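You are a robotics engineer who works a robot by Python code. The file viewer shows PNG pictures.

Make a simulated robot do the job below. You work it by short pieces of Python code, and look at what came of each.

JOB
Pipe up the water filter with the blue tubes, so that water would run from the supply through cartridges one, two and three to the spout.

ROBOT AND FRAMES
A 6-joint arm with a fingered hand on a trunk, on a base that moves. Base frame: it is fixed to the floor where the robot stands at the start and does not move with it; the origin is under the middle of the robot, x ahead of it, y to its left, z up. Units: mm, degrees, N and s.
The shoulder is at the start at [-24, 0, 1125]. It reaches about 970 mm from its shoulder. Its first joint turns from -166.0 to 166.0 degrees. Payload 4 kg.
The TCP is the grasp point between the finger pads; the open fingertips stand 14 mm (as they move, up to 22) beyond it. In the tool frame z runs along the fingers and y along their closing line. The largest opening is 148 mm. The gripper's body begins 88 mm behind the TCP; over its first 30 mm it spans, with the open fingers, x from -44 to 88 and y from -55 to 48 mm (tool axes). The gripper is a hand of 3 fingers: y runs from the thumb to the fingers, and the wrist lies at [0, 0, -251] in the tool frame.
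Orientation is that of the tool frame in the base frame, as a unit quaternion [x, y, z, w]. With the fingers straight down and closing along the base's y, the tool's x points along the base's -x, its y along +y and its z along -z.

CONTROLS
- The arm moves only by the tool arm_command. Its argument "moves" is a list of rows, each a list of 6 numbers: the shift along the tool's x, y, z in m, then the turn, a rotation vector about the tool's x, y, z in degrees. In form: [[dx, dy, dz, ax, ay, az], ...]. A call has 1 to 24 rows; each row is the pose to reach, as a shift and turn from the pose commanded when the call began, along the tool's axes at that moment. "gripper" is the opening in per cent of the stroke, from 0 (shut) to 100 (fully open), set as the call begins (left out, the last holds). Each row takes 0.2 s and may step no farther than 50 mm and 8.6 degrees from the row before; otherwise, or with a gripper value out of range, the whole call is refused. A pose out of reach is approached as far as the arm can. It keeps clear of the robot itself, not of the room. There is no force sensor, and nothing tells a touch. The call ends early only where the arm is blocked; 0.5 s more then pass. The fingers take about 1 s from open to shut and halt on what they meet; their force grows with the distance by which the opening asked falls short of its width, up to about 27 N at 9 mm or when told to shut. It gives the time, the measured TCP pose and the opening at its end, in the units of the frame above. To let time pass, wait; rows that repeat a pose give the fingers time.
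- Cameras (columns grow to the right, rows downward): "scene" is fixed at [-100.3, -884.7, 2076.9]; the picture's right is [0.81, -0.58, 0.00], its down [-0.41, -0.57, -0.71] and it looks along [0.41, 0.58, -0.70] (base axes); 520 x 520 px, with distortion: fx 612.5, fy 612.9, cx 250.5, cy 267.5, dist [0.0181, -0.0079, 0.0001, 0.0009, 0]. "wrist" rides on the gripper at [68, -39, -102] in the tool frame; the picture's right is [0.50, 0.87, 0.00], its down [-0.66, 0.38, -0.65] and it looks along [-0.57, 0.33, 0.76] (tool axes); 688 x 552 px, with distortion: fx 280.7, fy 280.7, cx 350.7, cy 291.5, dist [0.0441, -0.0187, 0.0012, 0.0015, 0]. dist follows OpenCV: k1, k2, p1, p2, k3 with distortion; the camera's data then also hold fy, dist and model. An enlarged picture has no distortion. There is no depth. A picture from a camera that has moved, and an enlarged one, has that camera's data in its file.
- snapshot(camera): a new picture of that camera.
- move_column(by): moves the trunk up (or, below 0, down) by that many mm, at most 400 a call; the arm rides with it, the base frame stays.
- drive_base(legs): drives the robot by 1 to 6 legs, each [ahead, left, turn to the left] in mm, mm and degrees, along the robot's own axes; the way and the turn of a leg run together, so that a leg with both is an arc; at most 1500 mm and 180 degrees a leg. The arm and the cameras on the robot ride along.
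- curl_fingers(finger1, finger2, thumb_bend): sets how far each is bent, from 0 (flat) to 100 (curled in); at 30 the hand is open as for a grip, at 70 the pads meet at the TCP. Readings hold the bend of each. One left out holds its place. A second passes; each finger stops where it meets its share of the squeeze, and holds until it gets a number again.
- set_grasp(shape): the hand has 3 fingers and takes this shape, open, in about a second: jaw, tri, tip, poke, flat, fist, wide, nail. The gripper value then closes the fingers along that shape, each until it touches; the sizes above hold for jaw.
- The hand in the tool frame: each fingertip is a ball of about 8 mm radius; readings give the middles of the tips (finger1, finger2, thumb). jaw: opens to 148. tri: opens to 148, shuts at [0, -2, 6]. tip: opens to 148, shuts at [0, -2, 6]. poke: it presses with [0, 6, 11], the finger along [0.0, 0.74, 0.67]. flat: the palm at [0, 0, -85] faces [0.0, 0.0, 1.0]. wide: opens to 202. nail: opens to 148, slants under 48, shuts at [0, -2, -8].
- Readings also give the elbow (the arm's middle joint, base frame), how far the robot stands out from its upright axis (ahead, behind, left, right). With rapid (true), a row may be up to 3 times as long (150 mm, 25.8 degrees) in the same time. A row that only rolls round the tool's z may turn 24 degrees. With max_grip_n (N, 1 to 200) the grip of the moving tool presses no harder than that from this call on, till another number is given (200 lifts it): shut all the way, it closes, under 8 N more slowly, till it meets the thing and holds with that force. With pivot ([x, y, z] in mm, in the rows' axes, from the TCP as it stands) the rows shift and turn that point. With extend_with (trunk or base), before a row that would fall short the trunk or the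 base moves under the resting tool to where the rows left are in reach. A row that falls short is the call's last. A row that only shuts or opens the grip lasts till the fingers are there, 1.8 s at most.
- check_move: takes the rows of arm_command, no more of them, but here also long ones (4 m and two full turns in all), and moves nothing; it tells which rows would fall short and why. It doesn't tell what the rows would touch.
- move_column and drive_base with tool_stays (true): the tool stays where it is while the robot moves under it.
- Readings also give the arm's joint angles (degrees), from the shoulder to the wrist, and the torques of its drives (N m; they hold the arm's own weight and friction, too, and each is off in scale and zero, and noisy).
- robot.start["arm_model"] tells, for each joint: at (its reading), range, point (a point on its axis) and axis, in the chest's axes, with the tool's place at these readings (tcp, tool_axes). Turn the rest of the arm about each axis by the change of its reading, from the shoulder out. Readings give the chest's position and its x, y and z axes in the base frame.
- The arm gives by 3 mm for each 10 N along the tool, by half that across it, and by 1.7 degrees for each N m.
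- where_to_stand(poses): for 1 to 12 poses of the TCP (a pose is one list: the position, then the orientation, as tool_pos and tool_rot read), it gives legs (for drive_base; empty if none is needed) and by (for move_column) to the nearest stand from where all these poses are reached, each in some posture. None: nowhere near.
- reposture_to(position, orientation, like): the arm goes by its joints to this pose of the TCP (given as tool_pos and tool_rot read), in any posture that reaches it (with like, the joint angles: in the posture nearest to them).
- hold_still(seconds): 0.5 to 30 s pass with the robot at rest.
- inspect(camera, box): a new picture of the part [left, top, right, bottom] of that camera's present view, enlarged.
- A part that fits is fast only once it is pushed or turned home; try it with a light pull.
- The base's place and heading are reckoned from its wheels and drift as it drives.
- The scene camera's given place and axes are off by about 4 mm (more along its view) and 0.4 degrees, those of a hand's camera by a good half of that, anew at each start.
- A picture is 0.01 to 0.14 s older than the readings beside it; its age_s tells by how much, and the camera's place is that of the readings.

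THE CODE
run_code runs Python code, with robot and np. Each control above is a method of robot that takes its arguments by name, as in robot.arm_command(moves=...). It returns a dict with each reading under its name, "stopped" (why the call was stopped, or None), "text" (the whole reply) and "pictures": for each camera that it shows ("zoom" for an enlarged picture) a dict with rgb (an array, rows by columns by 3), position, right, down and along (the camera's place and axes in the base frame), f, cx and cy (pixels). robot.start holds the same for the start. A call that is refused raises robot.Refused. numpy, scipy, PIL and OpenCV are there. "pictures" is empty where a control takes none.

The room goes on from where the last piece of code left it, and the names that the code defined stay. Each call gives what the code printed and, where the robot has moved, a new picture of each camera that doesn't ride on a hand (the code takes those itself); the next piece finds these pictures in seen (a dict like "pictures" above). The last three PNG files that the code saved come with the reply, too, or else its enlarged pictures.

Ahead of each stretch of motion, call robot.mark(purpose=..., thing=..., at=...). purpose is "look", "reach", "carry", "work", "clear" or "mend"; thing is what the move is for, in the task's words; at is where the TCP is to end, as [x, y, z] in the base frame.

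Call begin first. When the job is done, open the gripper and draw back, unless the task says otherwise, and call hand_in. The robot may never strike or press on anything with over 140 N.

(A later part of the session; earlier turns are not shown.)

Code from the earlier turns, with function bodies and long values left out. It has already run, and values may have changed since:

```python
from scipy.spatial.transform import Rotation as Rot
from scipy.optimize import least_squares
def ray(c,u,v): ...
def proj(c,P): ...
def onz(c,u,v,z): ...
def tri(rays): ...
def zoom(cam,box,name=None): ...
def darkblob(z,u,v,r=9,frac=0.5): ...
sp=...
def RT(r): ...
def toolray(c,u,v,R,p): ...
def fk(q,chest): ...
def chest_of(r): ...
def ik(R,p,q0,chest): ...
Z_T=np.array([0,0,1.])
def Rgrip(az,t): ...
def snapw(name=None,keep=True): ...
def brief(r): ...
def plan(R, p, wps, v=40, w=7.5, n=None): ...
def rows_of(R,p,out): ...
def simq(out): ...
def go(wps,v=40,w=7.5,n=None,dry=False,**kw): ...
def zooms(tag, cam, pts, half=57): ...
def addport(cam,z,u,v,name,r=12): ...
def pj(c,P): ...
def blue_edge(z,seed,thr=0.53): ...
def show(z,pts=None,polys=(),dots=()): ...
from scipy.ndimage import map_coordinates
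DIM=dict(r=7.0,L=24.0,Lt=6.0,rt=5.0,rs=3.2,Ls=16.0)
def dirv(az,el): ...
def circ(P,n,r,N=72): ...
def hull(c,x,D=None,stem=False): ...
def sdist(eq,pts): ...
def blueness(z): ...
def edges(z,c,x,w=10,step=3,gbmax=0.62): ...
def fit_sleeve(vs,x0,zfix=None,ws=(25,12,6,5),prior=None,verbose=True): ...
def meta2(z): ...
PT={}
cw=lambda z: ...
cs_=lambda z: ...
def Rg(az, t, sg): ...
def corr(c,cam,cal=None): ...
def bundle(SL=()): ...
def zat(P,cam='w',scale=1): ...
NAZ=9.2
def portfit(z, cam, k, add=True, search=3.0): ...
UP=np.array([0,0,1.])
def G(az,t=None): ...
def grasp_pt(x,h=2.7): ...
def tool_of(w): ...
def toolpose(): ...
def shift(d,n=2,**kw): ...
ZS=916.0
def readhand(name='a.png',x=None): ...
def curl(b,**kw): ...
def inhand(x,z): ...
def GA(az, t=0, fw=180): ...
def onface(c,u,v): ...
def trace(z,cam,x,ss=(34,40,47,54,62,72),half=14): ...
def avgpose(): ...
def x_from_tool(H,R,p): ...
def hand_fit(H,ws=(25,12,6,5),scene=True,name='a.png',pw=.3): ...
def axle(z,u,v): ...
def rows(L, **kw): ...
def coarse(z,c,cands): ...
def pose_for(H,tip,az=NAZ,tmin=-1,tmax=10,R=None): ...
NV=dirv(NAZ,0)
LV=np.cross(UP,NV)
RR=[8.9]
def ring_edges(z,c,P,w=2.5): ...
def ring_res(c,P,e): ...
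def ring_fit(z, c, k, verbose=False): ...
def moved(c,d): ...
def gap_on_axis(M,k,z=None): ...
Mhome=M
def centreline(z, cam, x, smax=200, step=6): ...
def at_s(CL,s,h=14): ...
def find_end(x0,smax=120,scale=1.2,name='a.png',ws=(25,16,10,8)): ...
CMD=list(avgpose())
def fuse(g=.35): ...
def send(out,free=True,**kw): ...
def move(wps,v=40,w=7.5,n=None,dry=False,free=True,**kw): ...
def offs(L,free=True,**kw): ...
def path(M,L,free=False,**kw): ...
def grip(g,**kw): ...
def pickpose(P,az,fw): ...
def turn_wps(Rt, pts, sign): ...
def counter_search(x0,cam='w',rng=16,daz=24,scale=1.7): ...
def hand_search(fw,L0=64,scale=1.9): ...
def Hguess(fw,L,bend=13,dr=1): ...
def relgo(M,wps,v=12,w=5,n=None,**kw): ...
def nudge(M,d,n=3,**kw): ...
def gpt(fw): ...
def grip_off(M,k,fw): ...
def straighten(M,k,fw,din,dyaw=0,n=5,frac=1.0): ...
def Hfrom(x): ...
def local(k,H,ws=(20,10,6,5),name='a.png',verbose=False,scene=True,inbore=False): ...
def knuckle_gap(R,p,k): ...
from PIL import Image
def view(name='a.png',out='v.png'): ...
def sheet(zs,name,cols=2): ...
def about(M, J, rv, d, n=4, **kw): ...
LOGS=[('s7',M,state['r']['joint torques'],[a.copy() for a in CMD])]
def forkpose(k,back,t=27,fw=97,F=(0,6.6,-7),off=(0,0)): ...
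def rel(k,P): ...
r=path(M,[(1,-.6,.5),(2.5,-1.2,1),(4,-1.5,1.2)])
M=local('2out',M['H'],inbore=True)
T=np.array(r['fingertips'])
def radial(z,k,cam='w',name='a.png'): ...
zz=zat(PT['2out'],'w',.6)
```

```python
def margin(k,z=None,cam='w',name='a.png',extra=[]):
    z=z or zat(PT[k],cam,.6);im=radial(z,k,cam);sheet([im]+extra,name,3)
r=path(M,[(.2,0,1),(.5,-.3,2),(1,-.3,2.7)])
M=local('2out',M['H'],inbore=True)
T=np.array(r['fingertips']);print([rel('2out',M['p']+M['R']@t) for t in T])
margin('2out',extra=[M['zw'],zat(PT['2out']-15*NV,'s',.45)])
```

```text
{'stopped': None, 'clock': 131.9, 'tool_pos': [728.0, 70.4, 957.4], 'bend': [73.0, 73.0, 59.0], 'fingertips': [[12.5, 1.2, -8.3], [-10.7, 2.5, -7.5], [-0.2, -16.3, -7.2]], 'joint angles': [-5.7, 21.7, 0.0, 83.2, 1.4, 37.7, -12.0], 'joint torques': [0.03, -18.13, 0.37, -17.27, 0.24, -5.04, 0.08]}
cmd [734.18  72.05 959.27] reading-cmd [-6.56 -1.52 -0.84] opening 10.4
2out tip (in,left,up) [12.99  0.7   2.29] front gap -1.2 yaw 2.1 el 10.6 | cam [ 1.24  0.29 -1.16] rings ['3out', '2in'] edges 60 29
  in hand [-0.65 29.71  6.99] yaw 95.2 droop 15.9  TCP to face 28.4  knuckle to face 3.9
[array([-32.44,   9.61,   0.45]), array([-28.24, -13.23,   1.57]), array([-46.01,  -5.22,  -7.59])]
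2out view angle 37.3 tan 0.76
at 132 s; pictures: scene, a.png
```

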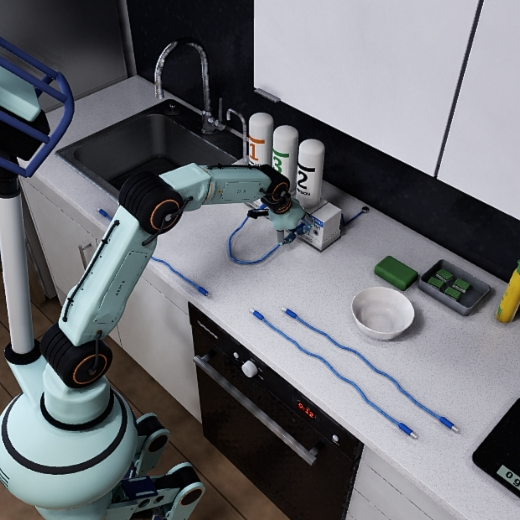

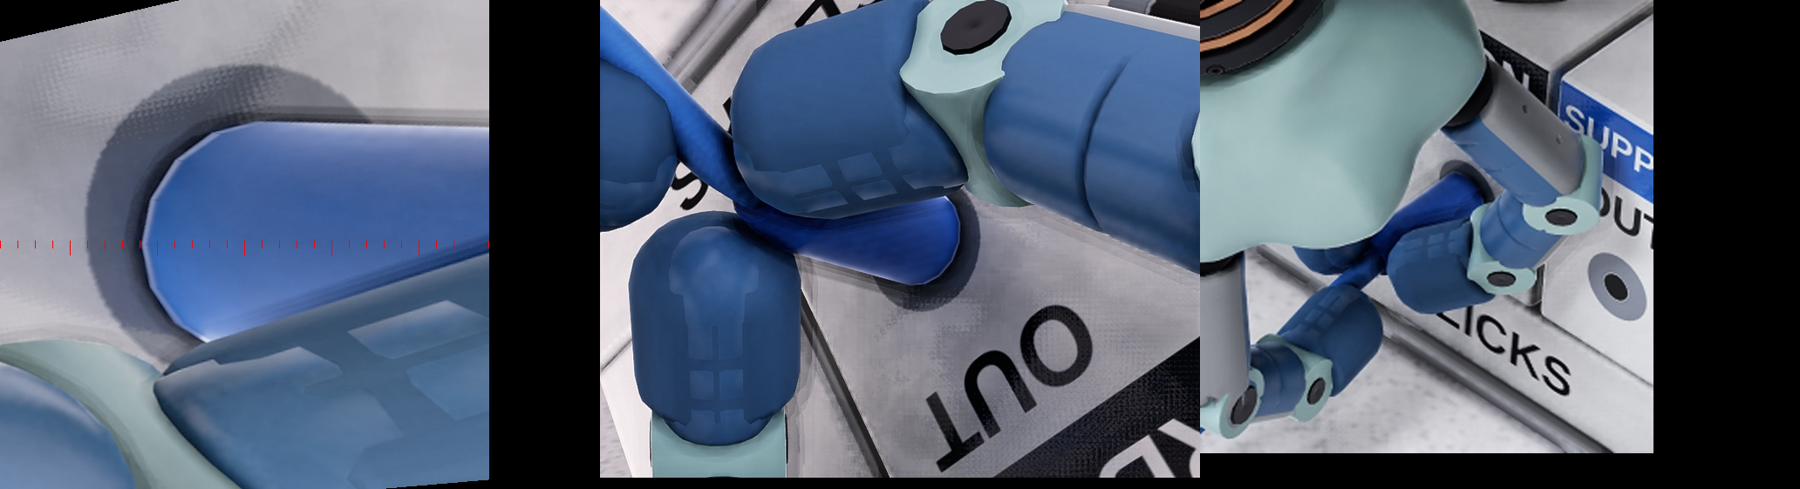

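```python
za=zat(PT['2out']-10*NV,'s',.35);zb=zat(PT['3in']-10*NV,'s',.35)
sheet([radial(za,'2out','s'),radial(zb,'3in','s'),radial(zat(PT['supply'],'s',.35),'supply','s'),za,zb],'a.png',3)
```

```text
2out view angle 54.1 tan 1.38
3in view angle 55.6 tan 1.46
supply view angle 53.5 tan 1.35
at 132 s; pictures: a.png
```

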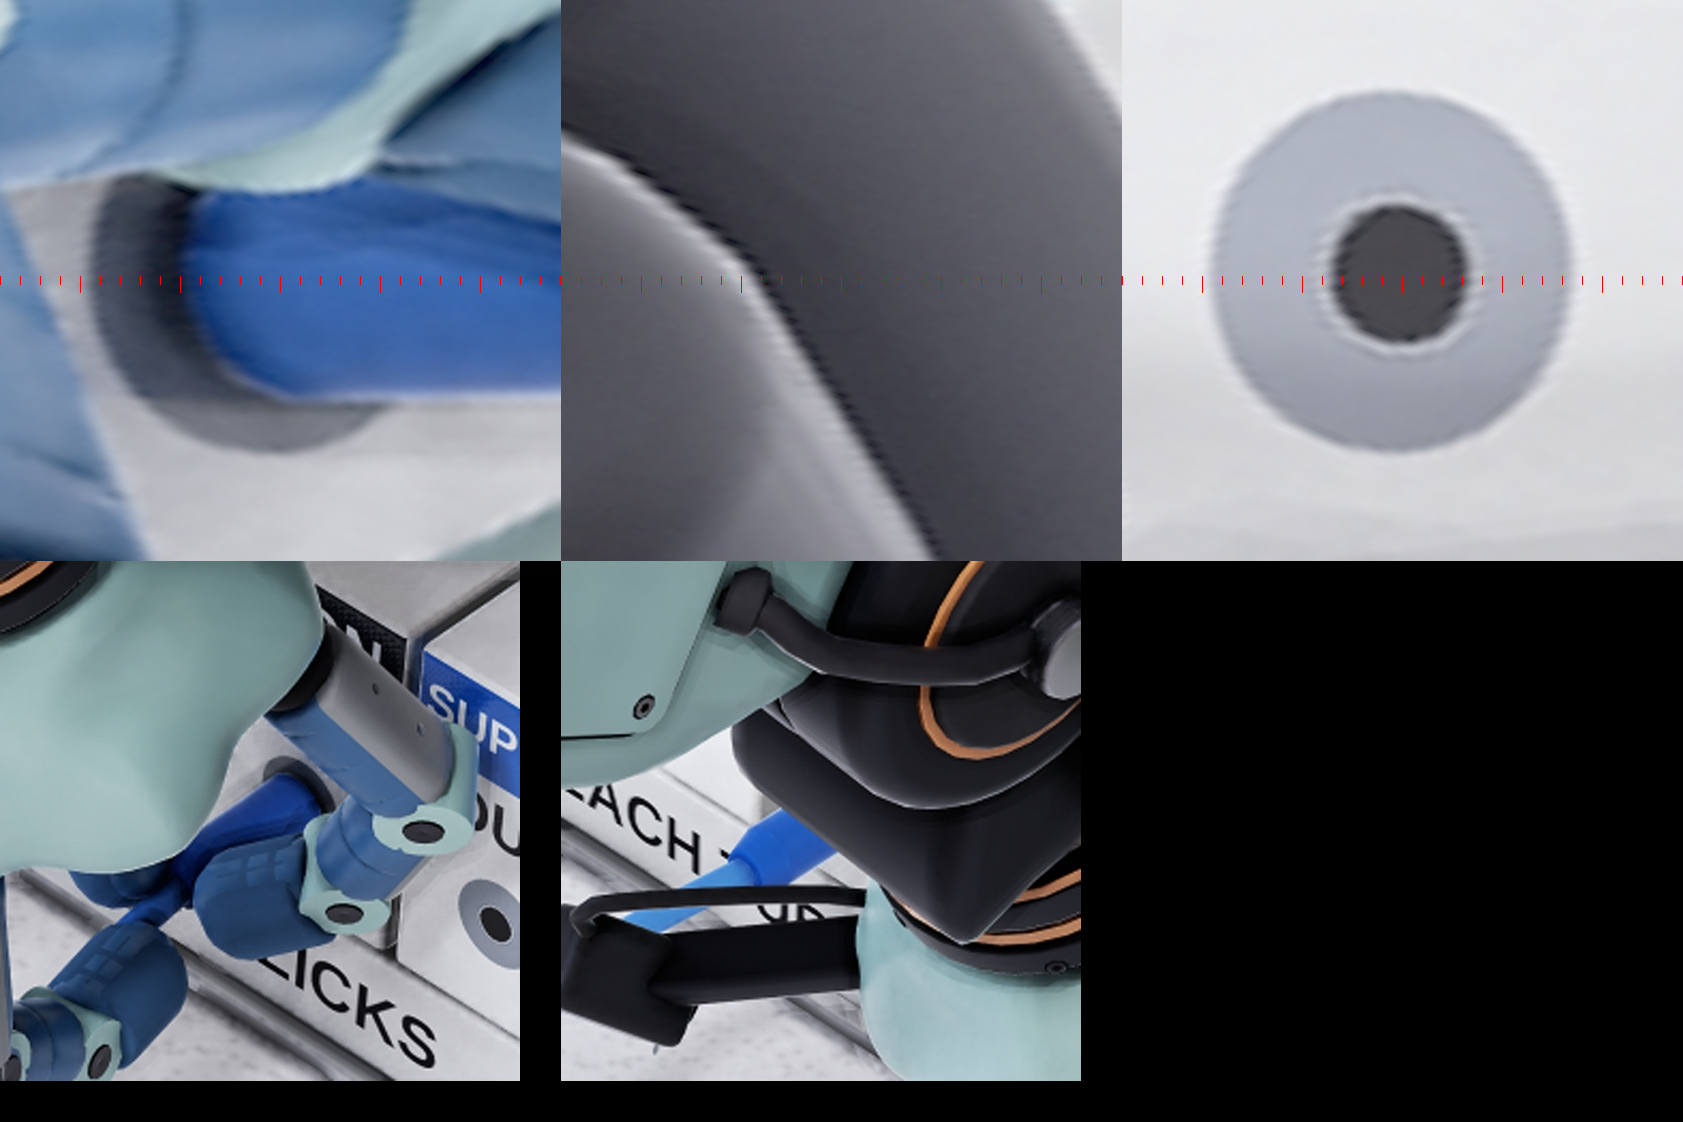

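```python
robot.mark(purpose='work',thing='blue tube',at=[float(v) for v in CMD[1]-18*NV])
r=path(M,[(-4,.3,-1),(-9,.6,-2),(-13,1,-2)])
z_un=zat(PT['2out'],'w',.6)
r=path(M,[(0,0,0),(-1.5,0,0),(-3.5,0,0),(-5.5,0,0)],gripper=0,max_grip_n=15)
M=local('2out',Hfrom(np.r_[PT['2out']-.5*NV,NAZ,0]),inbore=True)
sheet([radial(z_un,'2out'),radial(zat(PT['2out'],'w',.6),'2out'),M['zw']],'a.png',3)
```

```text
{'stopped': None, 'clock': 132.7, 'tool_pos': [721.2, 71.8, 958.4], 'bend': [72.0, 73.0, 61.0], 'fingertips': [[11.6, 6.2, -7.1], [-10.9, 6.2, -8.0], [0.1, -13.0, -9.2]], 'joint angles': [-5.8, 20.2, 0.0, 85.8, 1.2, 36.1, -11.8], 'joint torques': [-3.02, -15.26, 0.44, -8.91, 0.34, -0.34, 0.07]}
cmd [721.19  70.96 957.27] reading-cmd [ 0.28 -0.24  1.19] opening 9.2
{'stopped': None, 'clock': 134.2, 'tool_pos': [717.9, 71.4, 957.3], 'bend': [72.0, 75.0, 62.0], 'fingertips': [[9.9, 6.6, -6.9], [-6.7, 4.9, -9.4], [-0.5, -9.5, -9.8]], 'joint angles': [-5.8, 19.6, 0.0, 86.9, 1.3, 35.6, -11.9], 'joint torques': [0.04, -15.63, 0.21, -6.54, -0.1, 1.21, 0.08]}
cmd [715.76  70.08 957.27] reading-cmd [2.56 0.49 0.26] opening 5.4
2out tip (in,left,up) [11.75  0.25  1.58] front gap 0.1 yaw -1.6 el 7.8 | cam [-0.66  1.03 -0.04] rings ['3out', '2in'] edges 57 13
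  in hand [-2.91 37.81 10.65] yaw 98.9 droop 19.0  TCP to face 38.7  knuckle to face 14.4
2out view angle 35.6 tan 0.72
2out view angle 34.9 tan 0.70
at 134 s; pictures: scene, a.png
```

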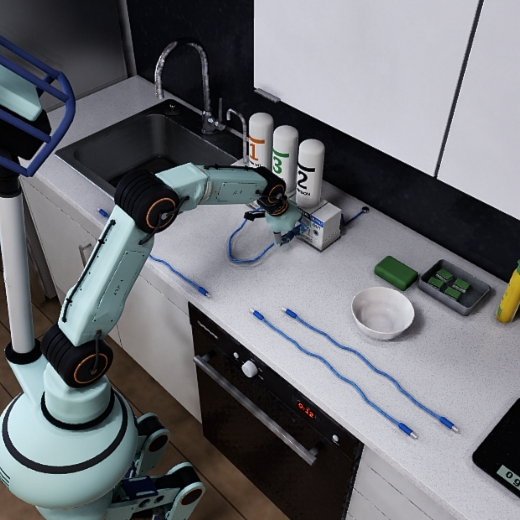

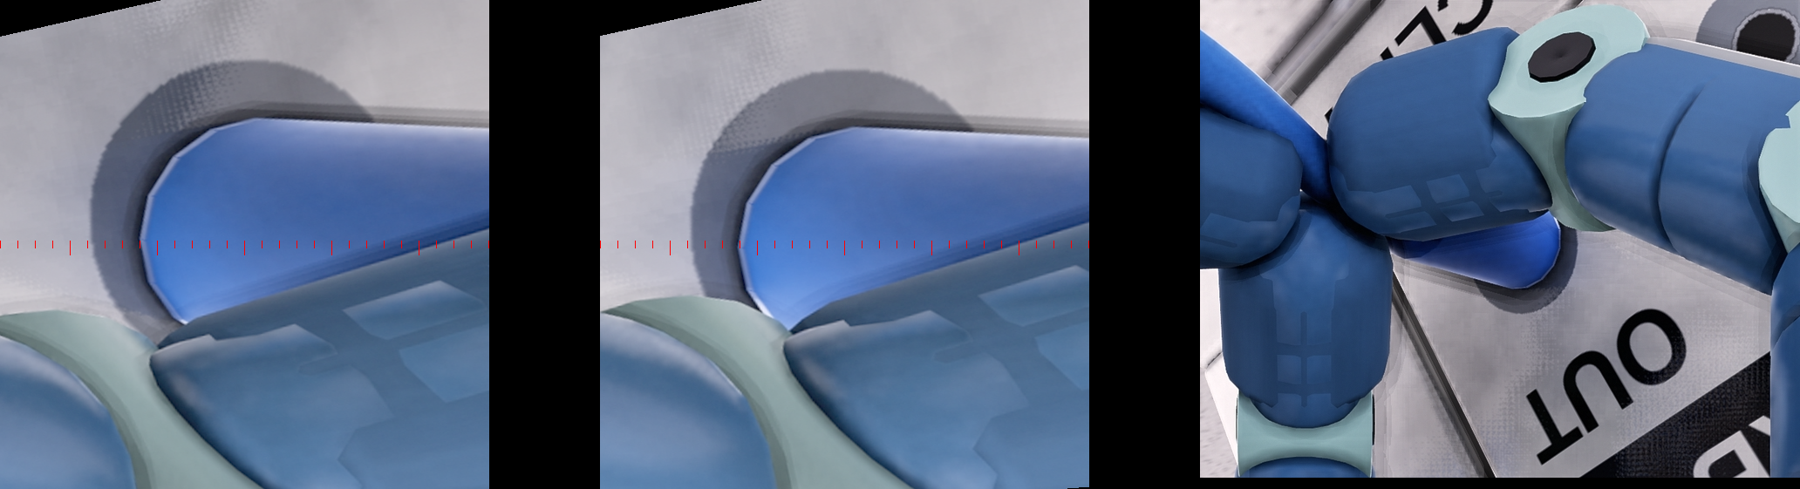

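```python
x,CL,z=find_end([484,-70,ZS,99,0],smax=120,scale=1.2,name='a.png')
for s in (55,60,63,70): print(s,at_s(CL,s))
P,az=at_s(CL,62);Rk,pk=pickpose(P,az,120);print(pk)
```

```text
sleeve [484.88 -69.87 916.    99.21   0.  ] [(98, 0.41, 0.27)]
55 (array([ 492.27, -124.22,  914.78]), np.float64(99.91596436139538))
60 (array([ 493.23, -129.1 ,  914.47]), np.float64(101.99052792448424))
63 (array([ 493.86, -132.02,  914.27]), np.float64(103.14476768993458))
70 (array([ 495.55, -138.79,  913.81]), np.float64(105.42135512049177))
[ 497.55 -130.17  909.6 ]
at 134 s; pictures: a.png
```

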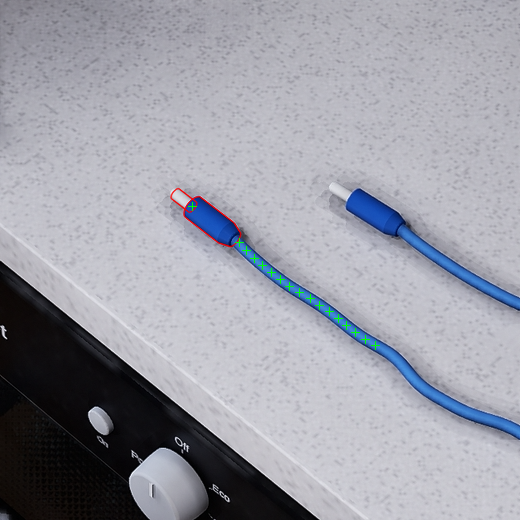

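```python
xC=x
p0=CMD[1].copy();R0=CMD[0].copy()
p1=p0+26*UP-8*NV-4*LV
wps=[(R0,p1)]+turn_wps(Rk,[(.3,[640,10,1012]),(.8,[530,-100,990]),(1,pk+[0,0,36])],+1)
out=[(R0,p0+1.5*NV)]+plan(R0,p0+1.5*NV,[(R0,p0+9*UP-1*NV-2*LV)]+wps,40,7.5)
Q=simq(out);print(len(out),Q.min(0).round(0),Q.max(0).round(0))
print(np.array([o[1] for o in out]).round(0))
print(robot.check_move(moves=rows_of(*CMD,out)[-24:])['text'])
```

```text
20 [  -6.    6.    0.   86.    1.   36. -153.    0.] [ 18.  20.   0. 106.  18.  69. -11.   0.]
[[ 717.   70.  957.]
 [ 713.   67.  972.]
 [ 702.   61.  989.]
 [ 688.   52.  998.]
 [ 675.   41. 1005.]
 [ 661.   29. 1010.]
 [ 647.   16. 1012.]
 [ 634.    4. 1012.]
 [ 620.   -9. 1011.]
 [ 606.  -22. 1010.]
 [ 592.  -37. 1008.]
 [ 578.  -51. 1005.]
 [ 565.  -65. 1002.]
 [ 552.  -78.  998.]
 [ 540.  -90.  994.]
 [ 529. -101.  989.]
 [ 518. -111.  980.]
 [ 508. -120.  965.]
 [ 501. -127.  952.]
 [ 498. -130.  946.]]
every row is in reach
fingertips at the last pose, as now bent (base frame): [[485.0, -131.0, 953.0], [499.0, -121.0, 956.0], [502.0, -135.0, 956.0]]
at 134 s; pictures: scene
```

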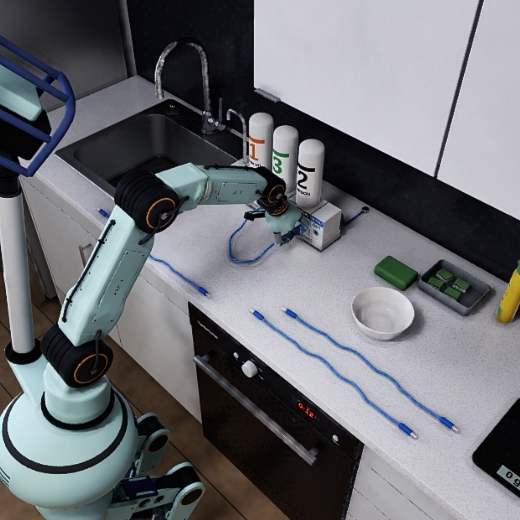

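```python
robot.mark(purpose='clear',thing='blue tube',at=[float(v) for v in out[2][1]])
out=[out[0],(R0,p0+1*NV+3*UP-1*LV)]+out[1:]
robot.mark(purpose='reach',thing='blue tube',at=[float(v) for v in pk])
r=send(out,True,gripper=15)
xw,im=counter_search(xC,'w',rng=6,daz=6)
CLw=centreline(zat(pk,'w',2.2),'w',xw,110)
print(at_s(CLw,62),at_s(CL,62))
za=zat(PT['2out']-10*NV,'s',.35);zb=zat(PT['3in']-10*NV,'s',.35)
sheet([im,radial(za,'2out','s'),radial(zb,'3in','s')],'a.png',3)
```

```text
{'stopped': None, 'clock': 139.0, 'tool_pos': [496.5, -131.0, 946.1], 'bend': [70.0, 70.0, 57.0], 'fingertips': [[16.4, 9.4, -8.0], [-16.9, 9.5, -8.1], [0.2, -18.8, -8.5]], 'joint angles': [18.6, 6.1, 0.0, 106.3, 4.1, 57.1, -152.9], 'joint torques': [0.55, -12.17, 0.17, -8.79, -0.33, 0.04, 0.02]}
cmd [ 497.02 -130.11  945.69] reading-cmd [-1.53  0.15  0.25] opening 22.8
sleeve [486.27 -69.5  916.    99.18   0.1 ] [(173, 1.48, -0.39)]
(array([ 494.19, -129.71,  914.35]), np.float64(108.64160460075693)) (array([ 493.65, -131.05,  914.34]), np.float64(102.75104979327348))
2out view angle 54.1 tan 1.38
3in view angle 55.6 tan 1.46
at 139 s; pictures: scene, a.png
```

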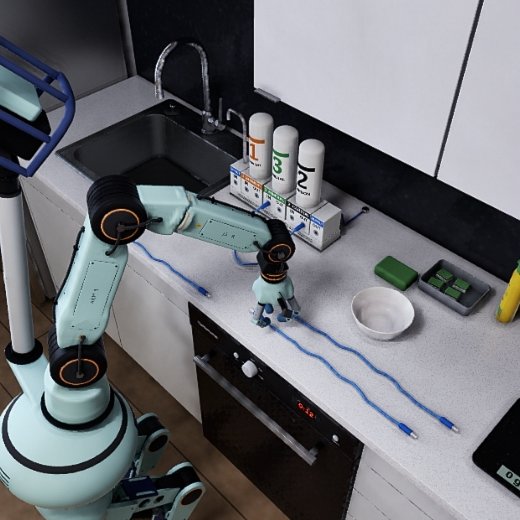

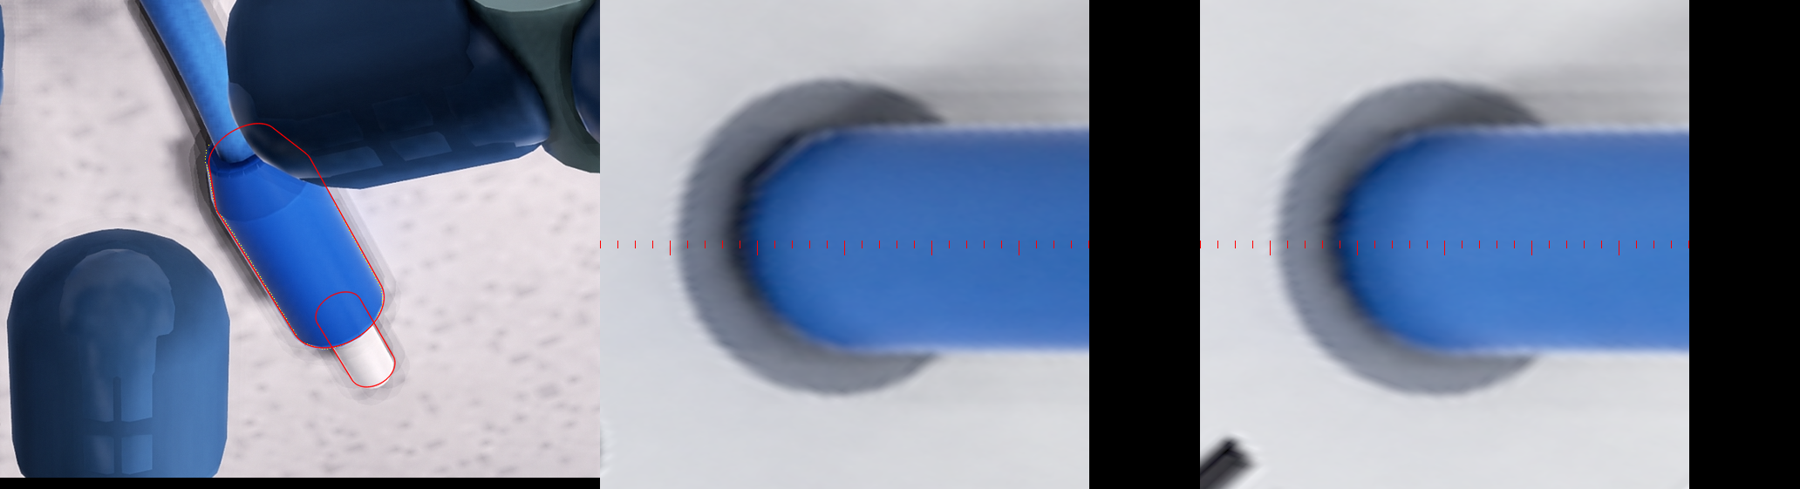

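```python
pk2=pk+[.7,.2,0]
r=move([(Rk,pk2+[0,0,8]),(Rk,pk2)],v=14,free=False)
print(r['joint torques'])
robot.mark(purpose='carry',thing='blue tube',at=[float(v) for v in PT['1out']-85*NV])
r=offs([[0,0,0]]*4,False,gripper=0,max_grip_n=5)
r=offs([[0,0,6],[0,1,14],[1,3,22]],True)
H=hand_search(120,62);xf,H,vs=hand_fit(H)
```

```text
{'stopped': None, 'clock': 140.5, 'tool_pos': [497.6, -129.2, 909.7], 'bend': [70.0, 70.0, 57.0], 'fingertips': [[16.4, 9.4, -8.0], [-16.9, 9.5, -8.1], [0.2, -18.8, -8.5]], 'joint angles': [18.0, 9.1, 0.0, 108.6, 4.2, 51.8, -153.1], 'joint torques': [1.09, -12.79, 0.29, -7.56, -0.24, -0.19, -0.01]}
cmd [ 498.25 -129.97  909.6 ] reading-cmd [-0.79  1.46 -0.24] opening 22.8
[1.09, -12.79, 0.29, -7.56, -0.24, -0.19, -0.01]
{'stopped': None, 'clock': 142.1, 'tool_pos': [497.6, -128.5, 910.6], 'bend': [73.0, 74.0, 64.0], 'fingertips': [[11.3, 6.0, -6.8], [-8.4, 4.5, -7.9], [-0.3, -8.8, -6.3]], 'joint angles': [18.0, 9.0, 0.0, 108.6, 4.2, 51.9, -153.0], 'joint torques': [0.74, -11.56, 0.28, -6.72, -0.18, 0.09, -0.01]}
cmd [ 498.25 -129.97  909.6 ] reading-cmd [-1.28  2.    0.98] opening 0.0
{'stopped': None, 'clock': 143.1, 'tool_pos': [497.9, -127.1, 932.6], 'bend': [73.0, 74.0, 64.0], 'fingertips': [[11.3, 6.0, -6.8], [-7.5, 3.5, -7.3], [-0.3, -8.8, -6.3]], 'joint angles': [17.8, 7.3, 0.0, 107.1, 4.0, 55.0, -152.5], 'joint torques': [1.25, -12.09, 0.4, -8.52, -0.16, 0.05, -0.05]}
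cmd [ 498.86 -126.66  931.87] reading-cmd [-1.12  0.88  0.77] opening 0.0
coarse 0.22
sleeve [481.88 -66.01 932.28 104.73  -1.49] [(228, 0.79, 0.0)]
in hand: front [-28.03  54.54  -0.24] tip [-33.68  65.13   0.06] yaw 118.07234040633227 droop 1.401836305338697
at 143 s; pictures: scene, a.png
```

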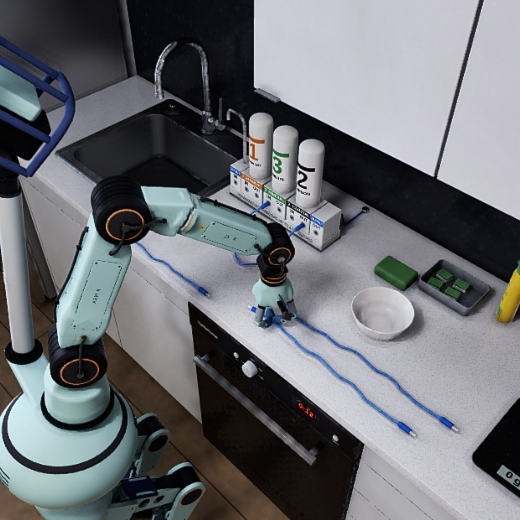

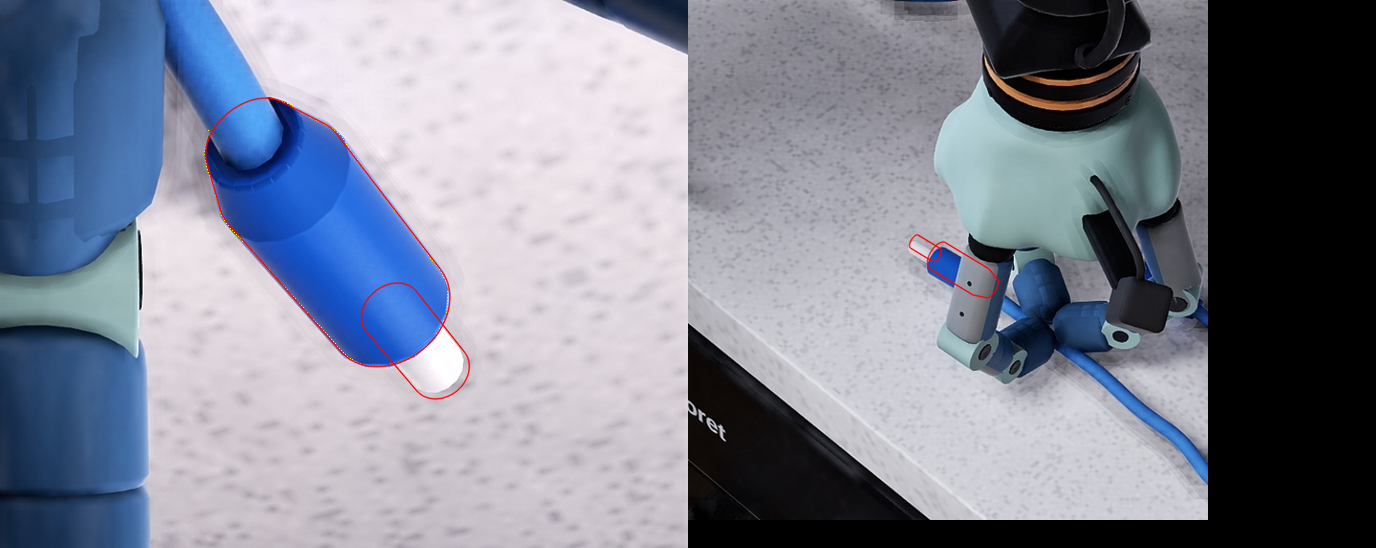

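```python
Hc=Hguess(120,62,bend=9,dr=3)
Rt,pt=pose_for(Hc,PT['1out']-22*NV,tmin=4,tmax=8);print(pt)
robot.mark(purpose='carry',thing='blue tube',at=[float(v) for v in pt])
wps=turn_wps(Rt,[(.04,[488,-20,975]),(.3,[492,130,1000]),(.75,[545,218,995]),(1,pt)],-1)
out=move(wps,v=36,dry=True)
r=send(out,True,gripper=0,max_grip_n=15)
H=hand_search(120,62);M=local('1out',H)
```

```text
[631.87 239.67 962.86]
20 rows; q min [ -27.   -0.    0.   68.   -6.   56. -150.    0.] max [ 16.  28.   0. 108.   4.  70.  -4.   0.] end [-25.  28.   0.  68.  -6.  70.  -4.   0.]
every row is in reach
fingertips at the last pose, as now bent (base frame): [[632.0, 252.0, 970.0], [639.0, 235.0, 971.0], [625.0, 236.0, 970.0]]
{'stopped': None, 'clock': 147.6, 'tool_pos': [631.7, 241.1, 962.4], 'bend': [73.0, 75.0, 64.0], 'fingertips': [[9.2, 6.5, -7.1], [-7.2, 0.1, -8.1], [-0.1, -6.8, -6.3]], 'joint angles': [-25.1, 28.0, 0.0, 68.6, -6.0, 69.3, -3.7], 'joint torques': [-1.32, -18.06, 0.41, -8.87, -0.07, -0.21, -0.07]}
cmd [632.02 239.96 962.98] reading-cmd [0.43 0.85 0.35] opening 0.0
coarse 0.33
1out tip (in,left,up) [-22.28 -20.58  -4.47] front gap 33.8 yaw -14.5 el 5.3 | cam [-0.5   1.73 -2.3 ] rings ['spout', '1out', '3in', '2in'] edges 153 9
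  in hand [-37.36  51.46   6.71] yaw 125.5 droop -1.2  TCP to face 95.6  knuckle to face 44.7
at 152 s; pictures: scene, a.png
```

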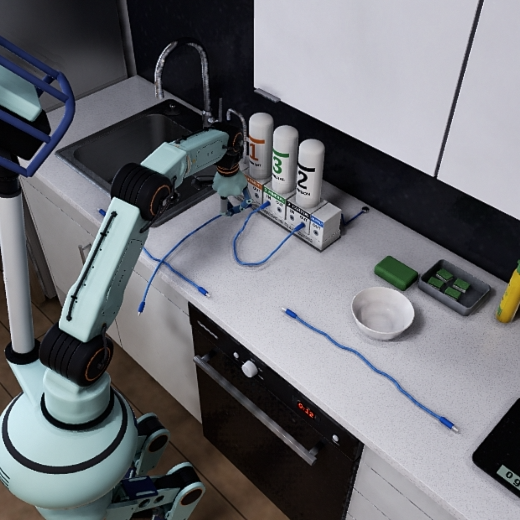

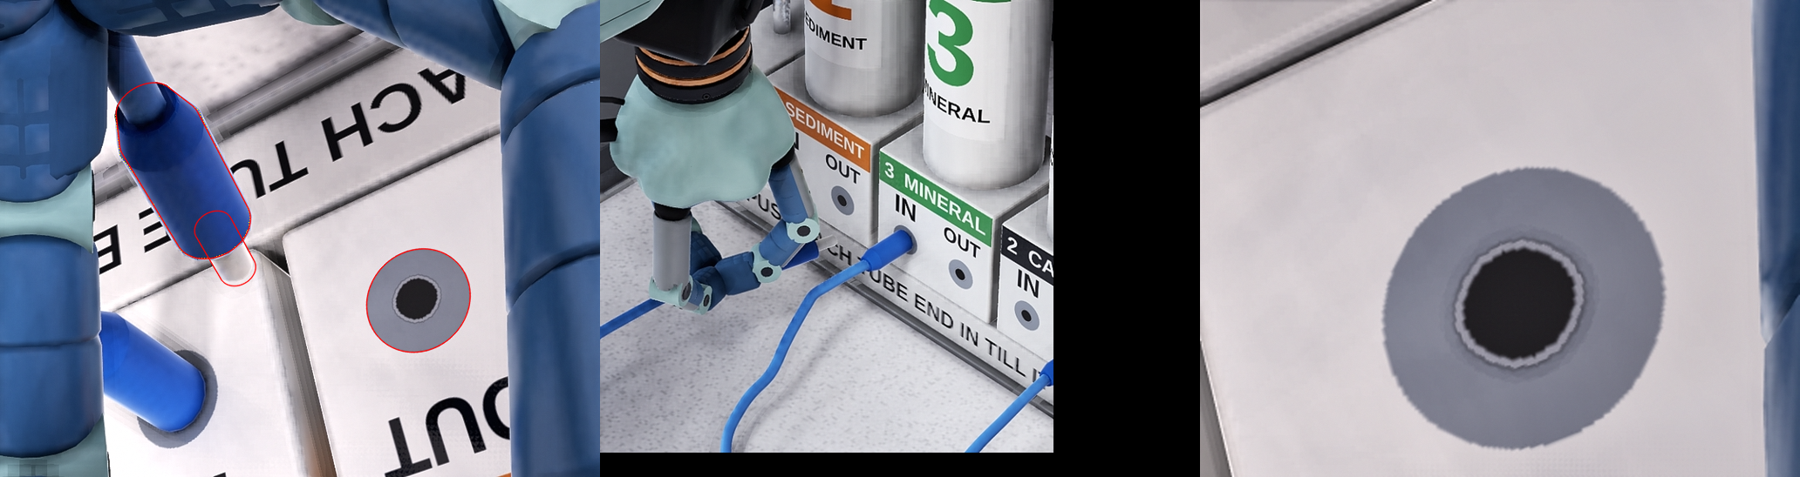

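```python
z=zoom('scene',[100,180,300,380],'a.png') 
c=corr(meta2(z),'s')
Image.fromarray(z['rgb']).resize((1040,1040)).save('a.png')
```

```text
at 152 s; pictures: a.png
```

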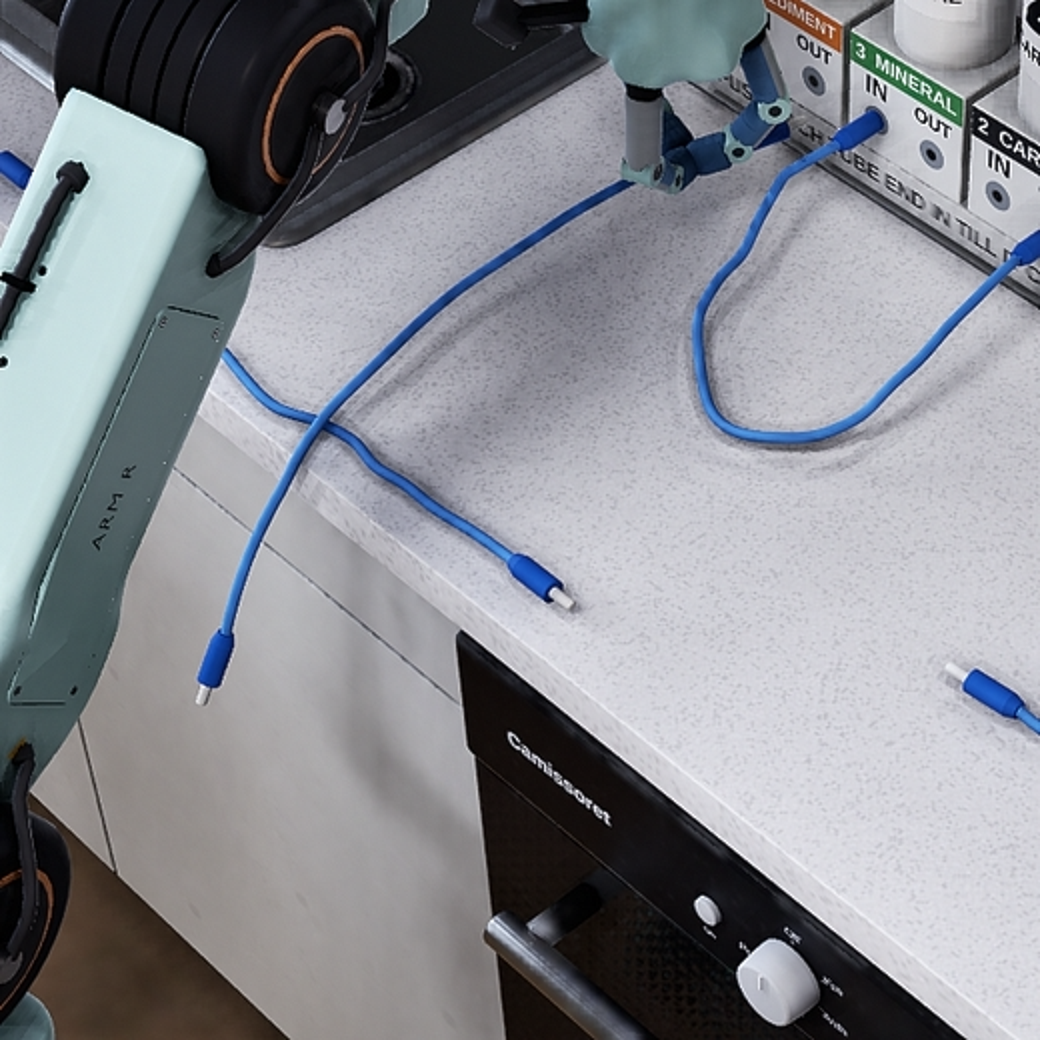

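```python
def sview(M,k,scale=.35,name='a.png',extra=[]):
    z=zat(M['x'][:3],'s',scale);c=corr(meta2(z),'s')
    of=[f[0]-PT[kk] for kk in sp if np.linalg.norm(PT[kk]-PT[k])<100 for f in [ring_fit(M['zs'],corr(meta2(M['zs']),'s'),kk)] if f]
    if of: c=moved(c,-np.median(of,0))
    sheet([z,show(z,None,[hull(c,M['x'])[0],hull(c,M['x'],stem=True)[0]])]+extra,name,3);return z,c
z,c=sview(M,'1out',extra=[zat(M['x'][:3]-25*NV,'w',1.3)])
```

```text
at 152 s; pictures: a.png
```

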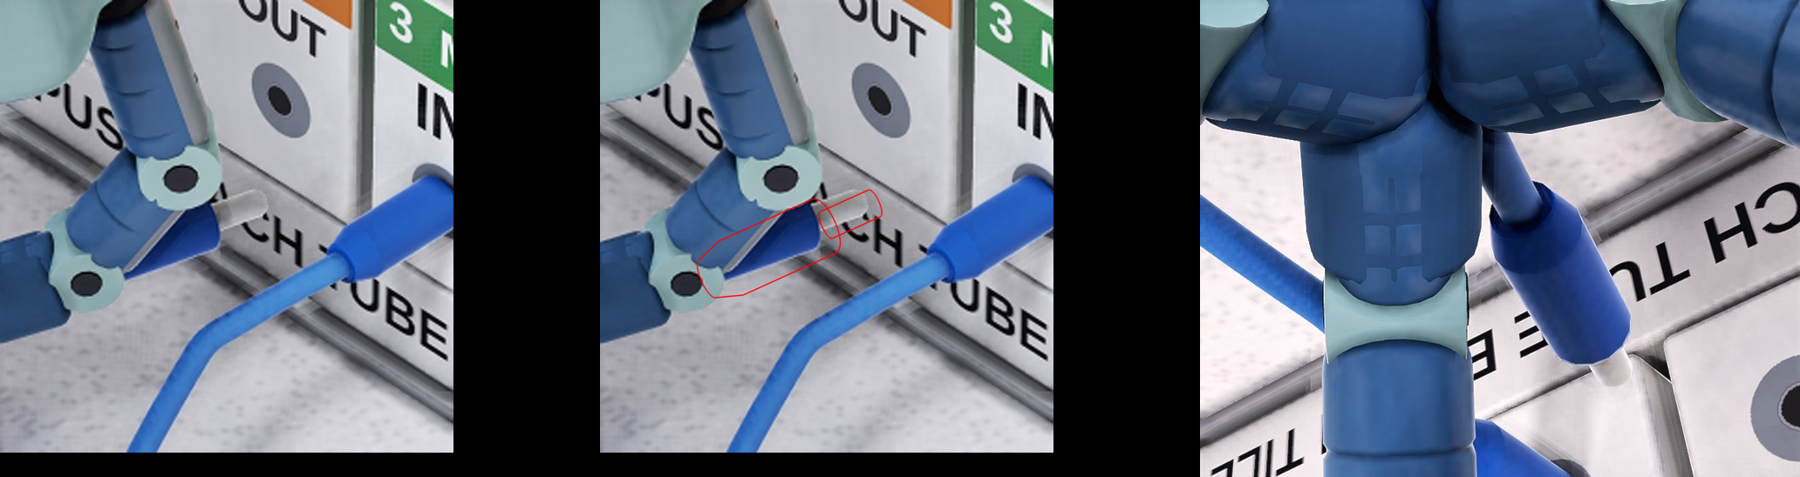

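```python
def local(k,H,ws=(20,10,6,5),name='a.png',verbose=False,scene=True,inbore=False,tip_px=None):
    R,p=toolpose();x0=x_from_tool(H,R,p);c0=(x0[:3]-10*NV+PT[k])/2
    zw=zat(c0,scale=1.35);zs=zat(c0,'s');cw_,cs=corr(meta2(zw),'w'),corr(meta2(zs),'s')
    full=corr(meta2(robot.snapshot(camera='wrist')['pictures']['wrist']),'w');rings=[]
    for kk in sp:
        u,v=proj(full,PT[kk])[0]
        if (PT[kk]-full['position'])@full['along']<40 or not(20<u<668 and 20<v<470) or np.linalg.norm(PT[kk]-PT[k])>150: continue
        z=zw if kk==k else zat(PT[kk]);c=corr(meta2(z),'w');f=ring_fit(z,c,kk,verbose)
        if f: rings.append((kk,c,f[1]))
    of=[f[0]-PT[kk] for kk in sp if np.linalg.norm(PT[kk]-PT[k])<100 for f in [ring_fit(zs,cs,kk,verbose)] if f]
    if of: cs=moved(cs,-np.median(of,0))
    x,E,_=fit_sleeve([('w',zw)],x0,ws=ws,prior=lambda y:(y-x0)*.1,verbose=False);ew=E[0];es=np.zeros((0,2))
    def solve(y0,es,bias=None):
        def f(y):
            res=[(sdist(hull(moved(cw_,y[5:11]),y[:5])[1],ew)-y[11])/max(1,np.sqrt(len(ew)/12))/.7,y[5:11]/[1.2,1.2,1.2,.25,.25,.25]]
            res.append([y[11]/1.2] if bias is None else [(y[11]-bias)*30]*4)
            res+=[ring_res(moved(c,y[5:11]),PT[kk],e)/(.08 if kk==k else .2)/np.sqrt(len(e)/3) for kk,c,e in rings]
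            if len(es)>5: res.append(sdist(hull(cs,y[:5])[1],es)/max(1,np.sqrt(len(es)/8))/.5)
            if inbore:
                n=dirv(y[3],y[4]);q=y[:3]+n*((PT[k]-y[:3])@NV+1)/(n@NV)-PT[k];res.append(np.repeat([q@LV,q[2]],6)/.35)
            return np.concatenate(res)
        return least_squares(f,y0,loss='soft_l1',f_scale=.7).x
    y=solve(np.r_[x,np.zeros(7)],es)
    if scene:
        o=moved(cw_,y[5:11])['position'];best=(-1,None)
        A=y[:3].copy();B=A-30*dirv(y[3],y[4]);ua=(A-o)/np.linalg.norm(A-o);ub=(B-o)/np.linalg.norm(B-o)
        for da in np.arange(-8,6.1,1):
            for db in (-3,0,3):
                a=A+da*ua;n=a-(B+(da+db)*ub);n/=np.linalg.norm(n);xx=np.r_[a,np.degrees(np.arctan2(n[1],n[0])),np.degrees(np.arcsin(n[2]))]
                e=edges(zs,cs,xx,3,1.5,gbmax=.5);sc=np.exp(-sdist(hull(cs,xx)[1],e)**2/2).sum() if len(e) else 0
                if sc>best[0]: best=(sc,xx)
        xs=best[1] if best[0]>6 else y[:5]
        for it in range(3):
            es=edges(zs,cs,xs,4,1.5,gbmax=.5)
            if len(es): es=es[np.abs(sdist(hull(cs,xs)[1],es))<(2.5 if it==0 else 1.5)]
            y=solve(np.r_[xs,y[5:]],es);xs=y[:5]
    x,d=y[:5],y[5:11]
    cw2=moved(cw_,d);n=dirv(x[3],x[4]);tip=x[:3]+DIM['Ls']*n;e=tip-PT[k];Rd=Rot.from_rotvec(np.radians(d[3:])).as_matrix()
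    Rt=Rd@R;pt=cw2['position']+Rd@(p-cw_['position']);H2=(Rt.T@(x[:3]-pt),Rt.T@n)
    print(k,'tip (in,left,up)',np.array([e@NV,e@LV,e[2]]),'front gap %.1f'%((PT[k]-x[:3])@NV),'yaw %.1f el %.1f'%(x[3]-NAZ,x[4]),'| cam',d[:3],'bias %.1f'%y[11],'rings',[r[0] for r in rings],'edges',len(ew),len(es))
    fy=np.degrees(np.arctan2(H2[1][1],H2[1][0]))%360
    print('  in hand',H2[0],'yaw %.1f droop %.1f'%(fy,np.degrees(np.arcsin(H2[1][2]))),' TCP to face %.1f'%((PT[k]-pt)@NV),' knuckle to face %.1f'%knuckle_gap(Rt,pt,k))
    imw=show(zw,ew,[hull(cw2,x)[0],hull(cw2,x,stem=True)[0],pj(cw2,circ(PT[k],NV,RR[0]))])
    z2=zat(x[:3]-5*NV,'s',.4);c2=corr(meta2(z2),'s')
    if of: c2=moved(c2,-np.median(of,0))
    sheet([imw,show(z2,None,[hull(c2,x)[0],hull(c2,x,stem=True)[0]]),radial(zw,k) if inbore else zat(PT[k]-4*NV,scale=.6)],name,3)
    return dict(x=x,H=H2,R=Rt,p=pt,tip=tip,e=np.array([e@NV,e@LV,e[2]]),zw=zw,zs=zs,gap=(PT[k]-x[:3])@NV,bias=y[11])
M=local('1out',M['H'])
```

```text
1out tip (in,left,up) [-26.5  -18.69  -2.3 ] front gap 38.1 yaw -15.5 el 1.7 | cam [-0.3   1.81 -1.86] bias -1.0 rings ['spout', '1out', '3in', '2in'] edges 146 35
  in hand [-34.01  48.51   3.6 ] yaw 126.6 droop 2.3  TCP to face 95.7  knuckle to face 44.6
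at 152 s; pictures: a.png
```

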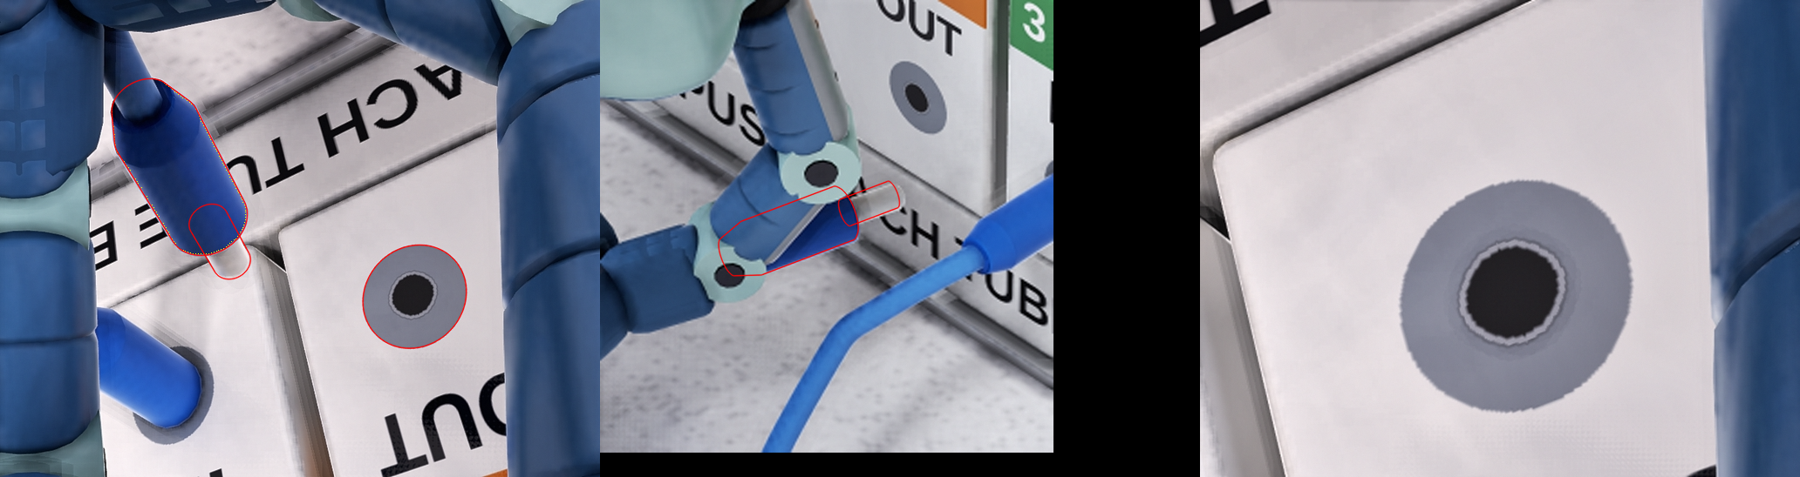

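```python
def Hmod(H,dyaw=0,ddr=0,piv=(2,1,-1)):
    piv=np.array(piv,float);Rz=Rot.from_rotvec([0,0,np.radians(dyaw)]).as_matrix();n=Rz@H[1];ax=np.cross(n,Z_T);ax/=np.linalg.norm(ax)
    Q=Rot.from_rotvec(np.radians(ddr)*ax).as_matrix()@Rz;return (piv+Q@(H[0]-piv),Q@H[1])
Hn=Hmod(M['H'],-2,1.5);print(Hn)
Rt,pt=pose_for(Hn,PT['1out']-7*NV,tmin=6.5,tmax=8)
print(rel('1out',pt),knuckle_gap(Rt,pt+19*NV,'1out'))
robot.mark(purpose='carry',thing='blue tube',at=[float(v) for v in pt])
r=relgo(M,[(Rt,pt)],v=10,w=5)
M=local('1out',Hn)
```

```text
(array([-32.25,  49.62,   5.16]), array([-0.57,  0.82,  0.07]))
[-78.34  -1.61  -2.14] 4.468855743391188
{'stopped': None, 'clock': 153.8, 'tool_pos': [648.0, 242.5, 964.4], 'bend': [73.0, 75.0, 64.0], 'fingertips': [[9.2, 6.5, -7.1], [-7.2, 0.1, -8.1], [-0.1, -6.8, -6.3]], 'joint angles': [-25.0, 29.3, 0.0, 66.3, -7.3, 68.4, -17.0], 'joint torques': [-1.47, -18.74, 0.19, -9.69, -0.14, -0.18, -0.05]}
cmd [649.18 242.34 963.99] reading-cmd [-0.38 -0.28 -0.68] opening 0.0
1out tip (in,left,up) [-7.51 -4.95 -0.35] front gap 19.5 yaw -2.2 el 2.0 | cam [-0.44  1.4   0.36] bias -1.0 rings ['spout', '1in', '1out', '3out', '2in'] edges 112 19
  in hand [-34.89  47.65   4.84] yaw 126.7 droop 4.3  TCP to face 78.7  knuckle to face 23.7
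at 154 s; pictures: scene, a.png
```

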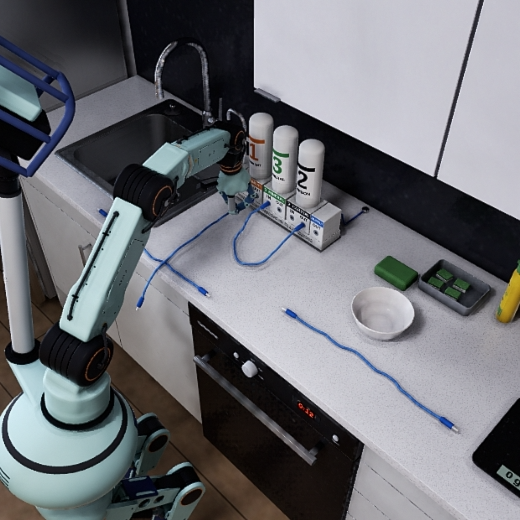

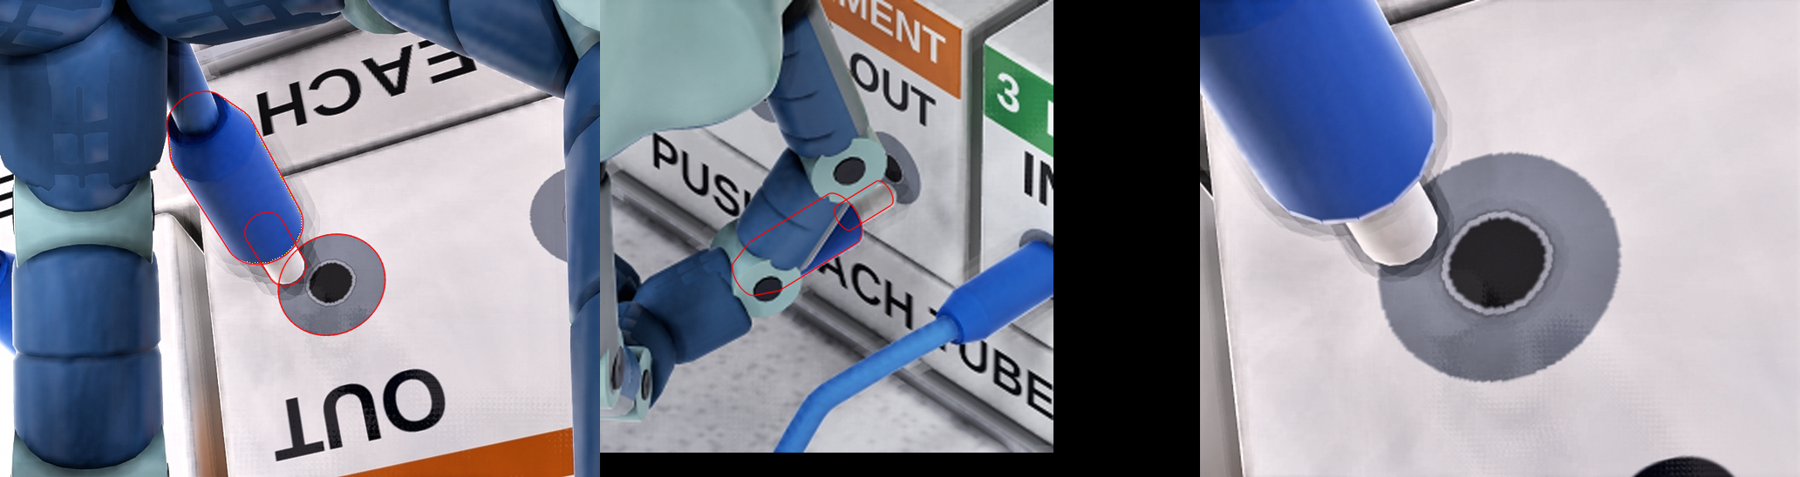

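```python
def correct(M,k,din=-2,dyaw=None,dtilt=0,n=4,**kw):
    dyaw=-(M['x'][3]-NAZ) if dyaw is None else dyaw
    return about(M,M['tip'],dyaw*UP-dtilt*LV,(din-M['e'][0],-M['e'][1],-M['e'][2]),n=n,**kw)
r=correct(M,'1out',-2.5,n=3)
M=local('1out',M['H'])
```

```text
{'stopped': None, 'clock': 154.8, 'tool_pos': [653.5, 245.8, 962.2], 'bend': [73.0, 75.0, 64.0], 'fingertips': [[9.2, 6.5, -7.1], [-7.2, 0.1, -8.1], [-0.1, -6.8, -6.3]], 'joint angles': [-25.0, 30.3, 0.0, 64.7, -7.1, 69.1, -18.9], 'joint torques': [-1.88, -18.95, 0.38, -9.29, -0.27, -0.31, -0.04]}
cmd [653.74 245.36 964.34] reading-cmd [-0.36  0.39 -1.69] opening 0.0
1out tip (in,left,up) [-3.1  -0.   -1.53] front gap 15.1 yaw -0.5 el 1.7 | cam [ 0.16  1.18 -1.19] bias -1.3 rings ['spout', '1in', '1out', '3out', '2in'] edges 103 16
  in hand [-34.98  47.42   4.86] yaw 126.9 droop 4.4  TCP to face 74.2  knuckle to face 18.5
at 155 s; pictures: scene, a.png
```

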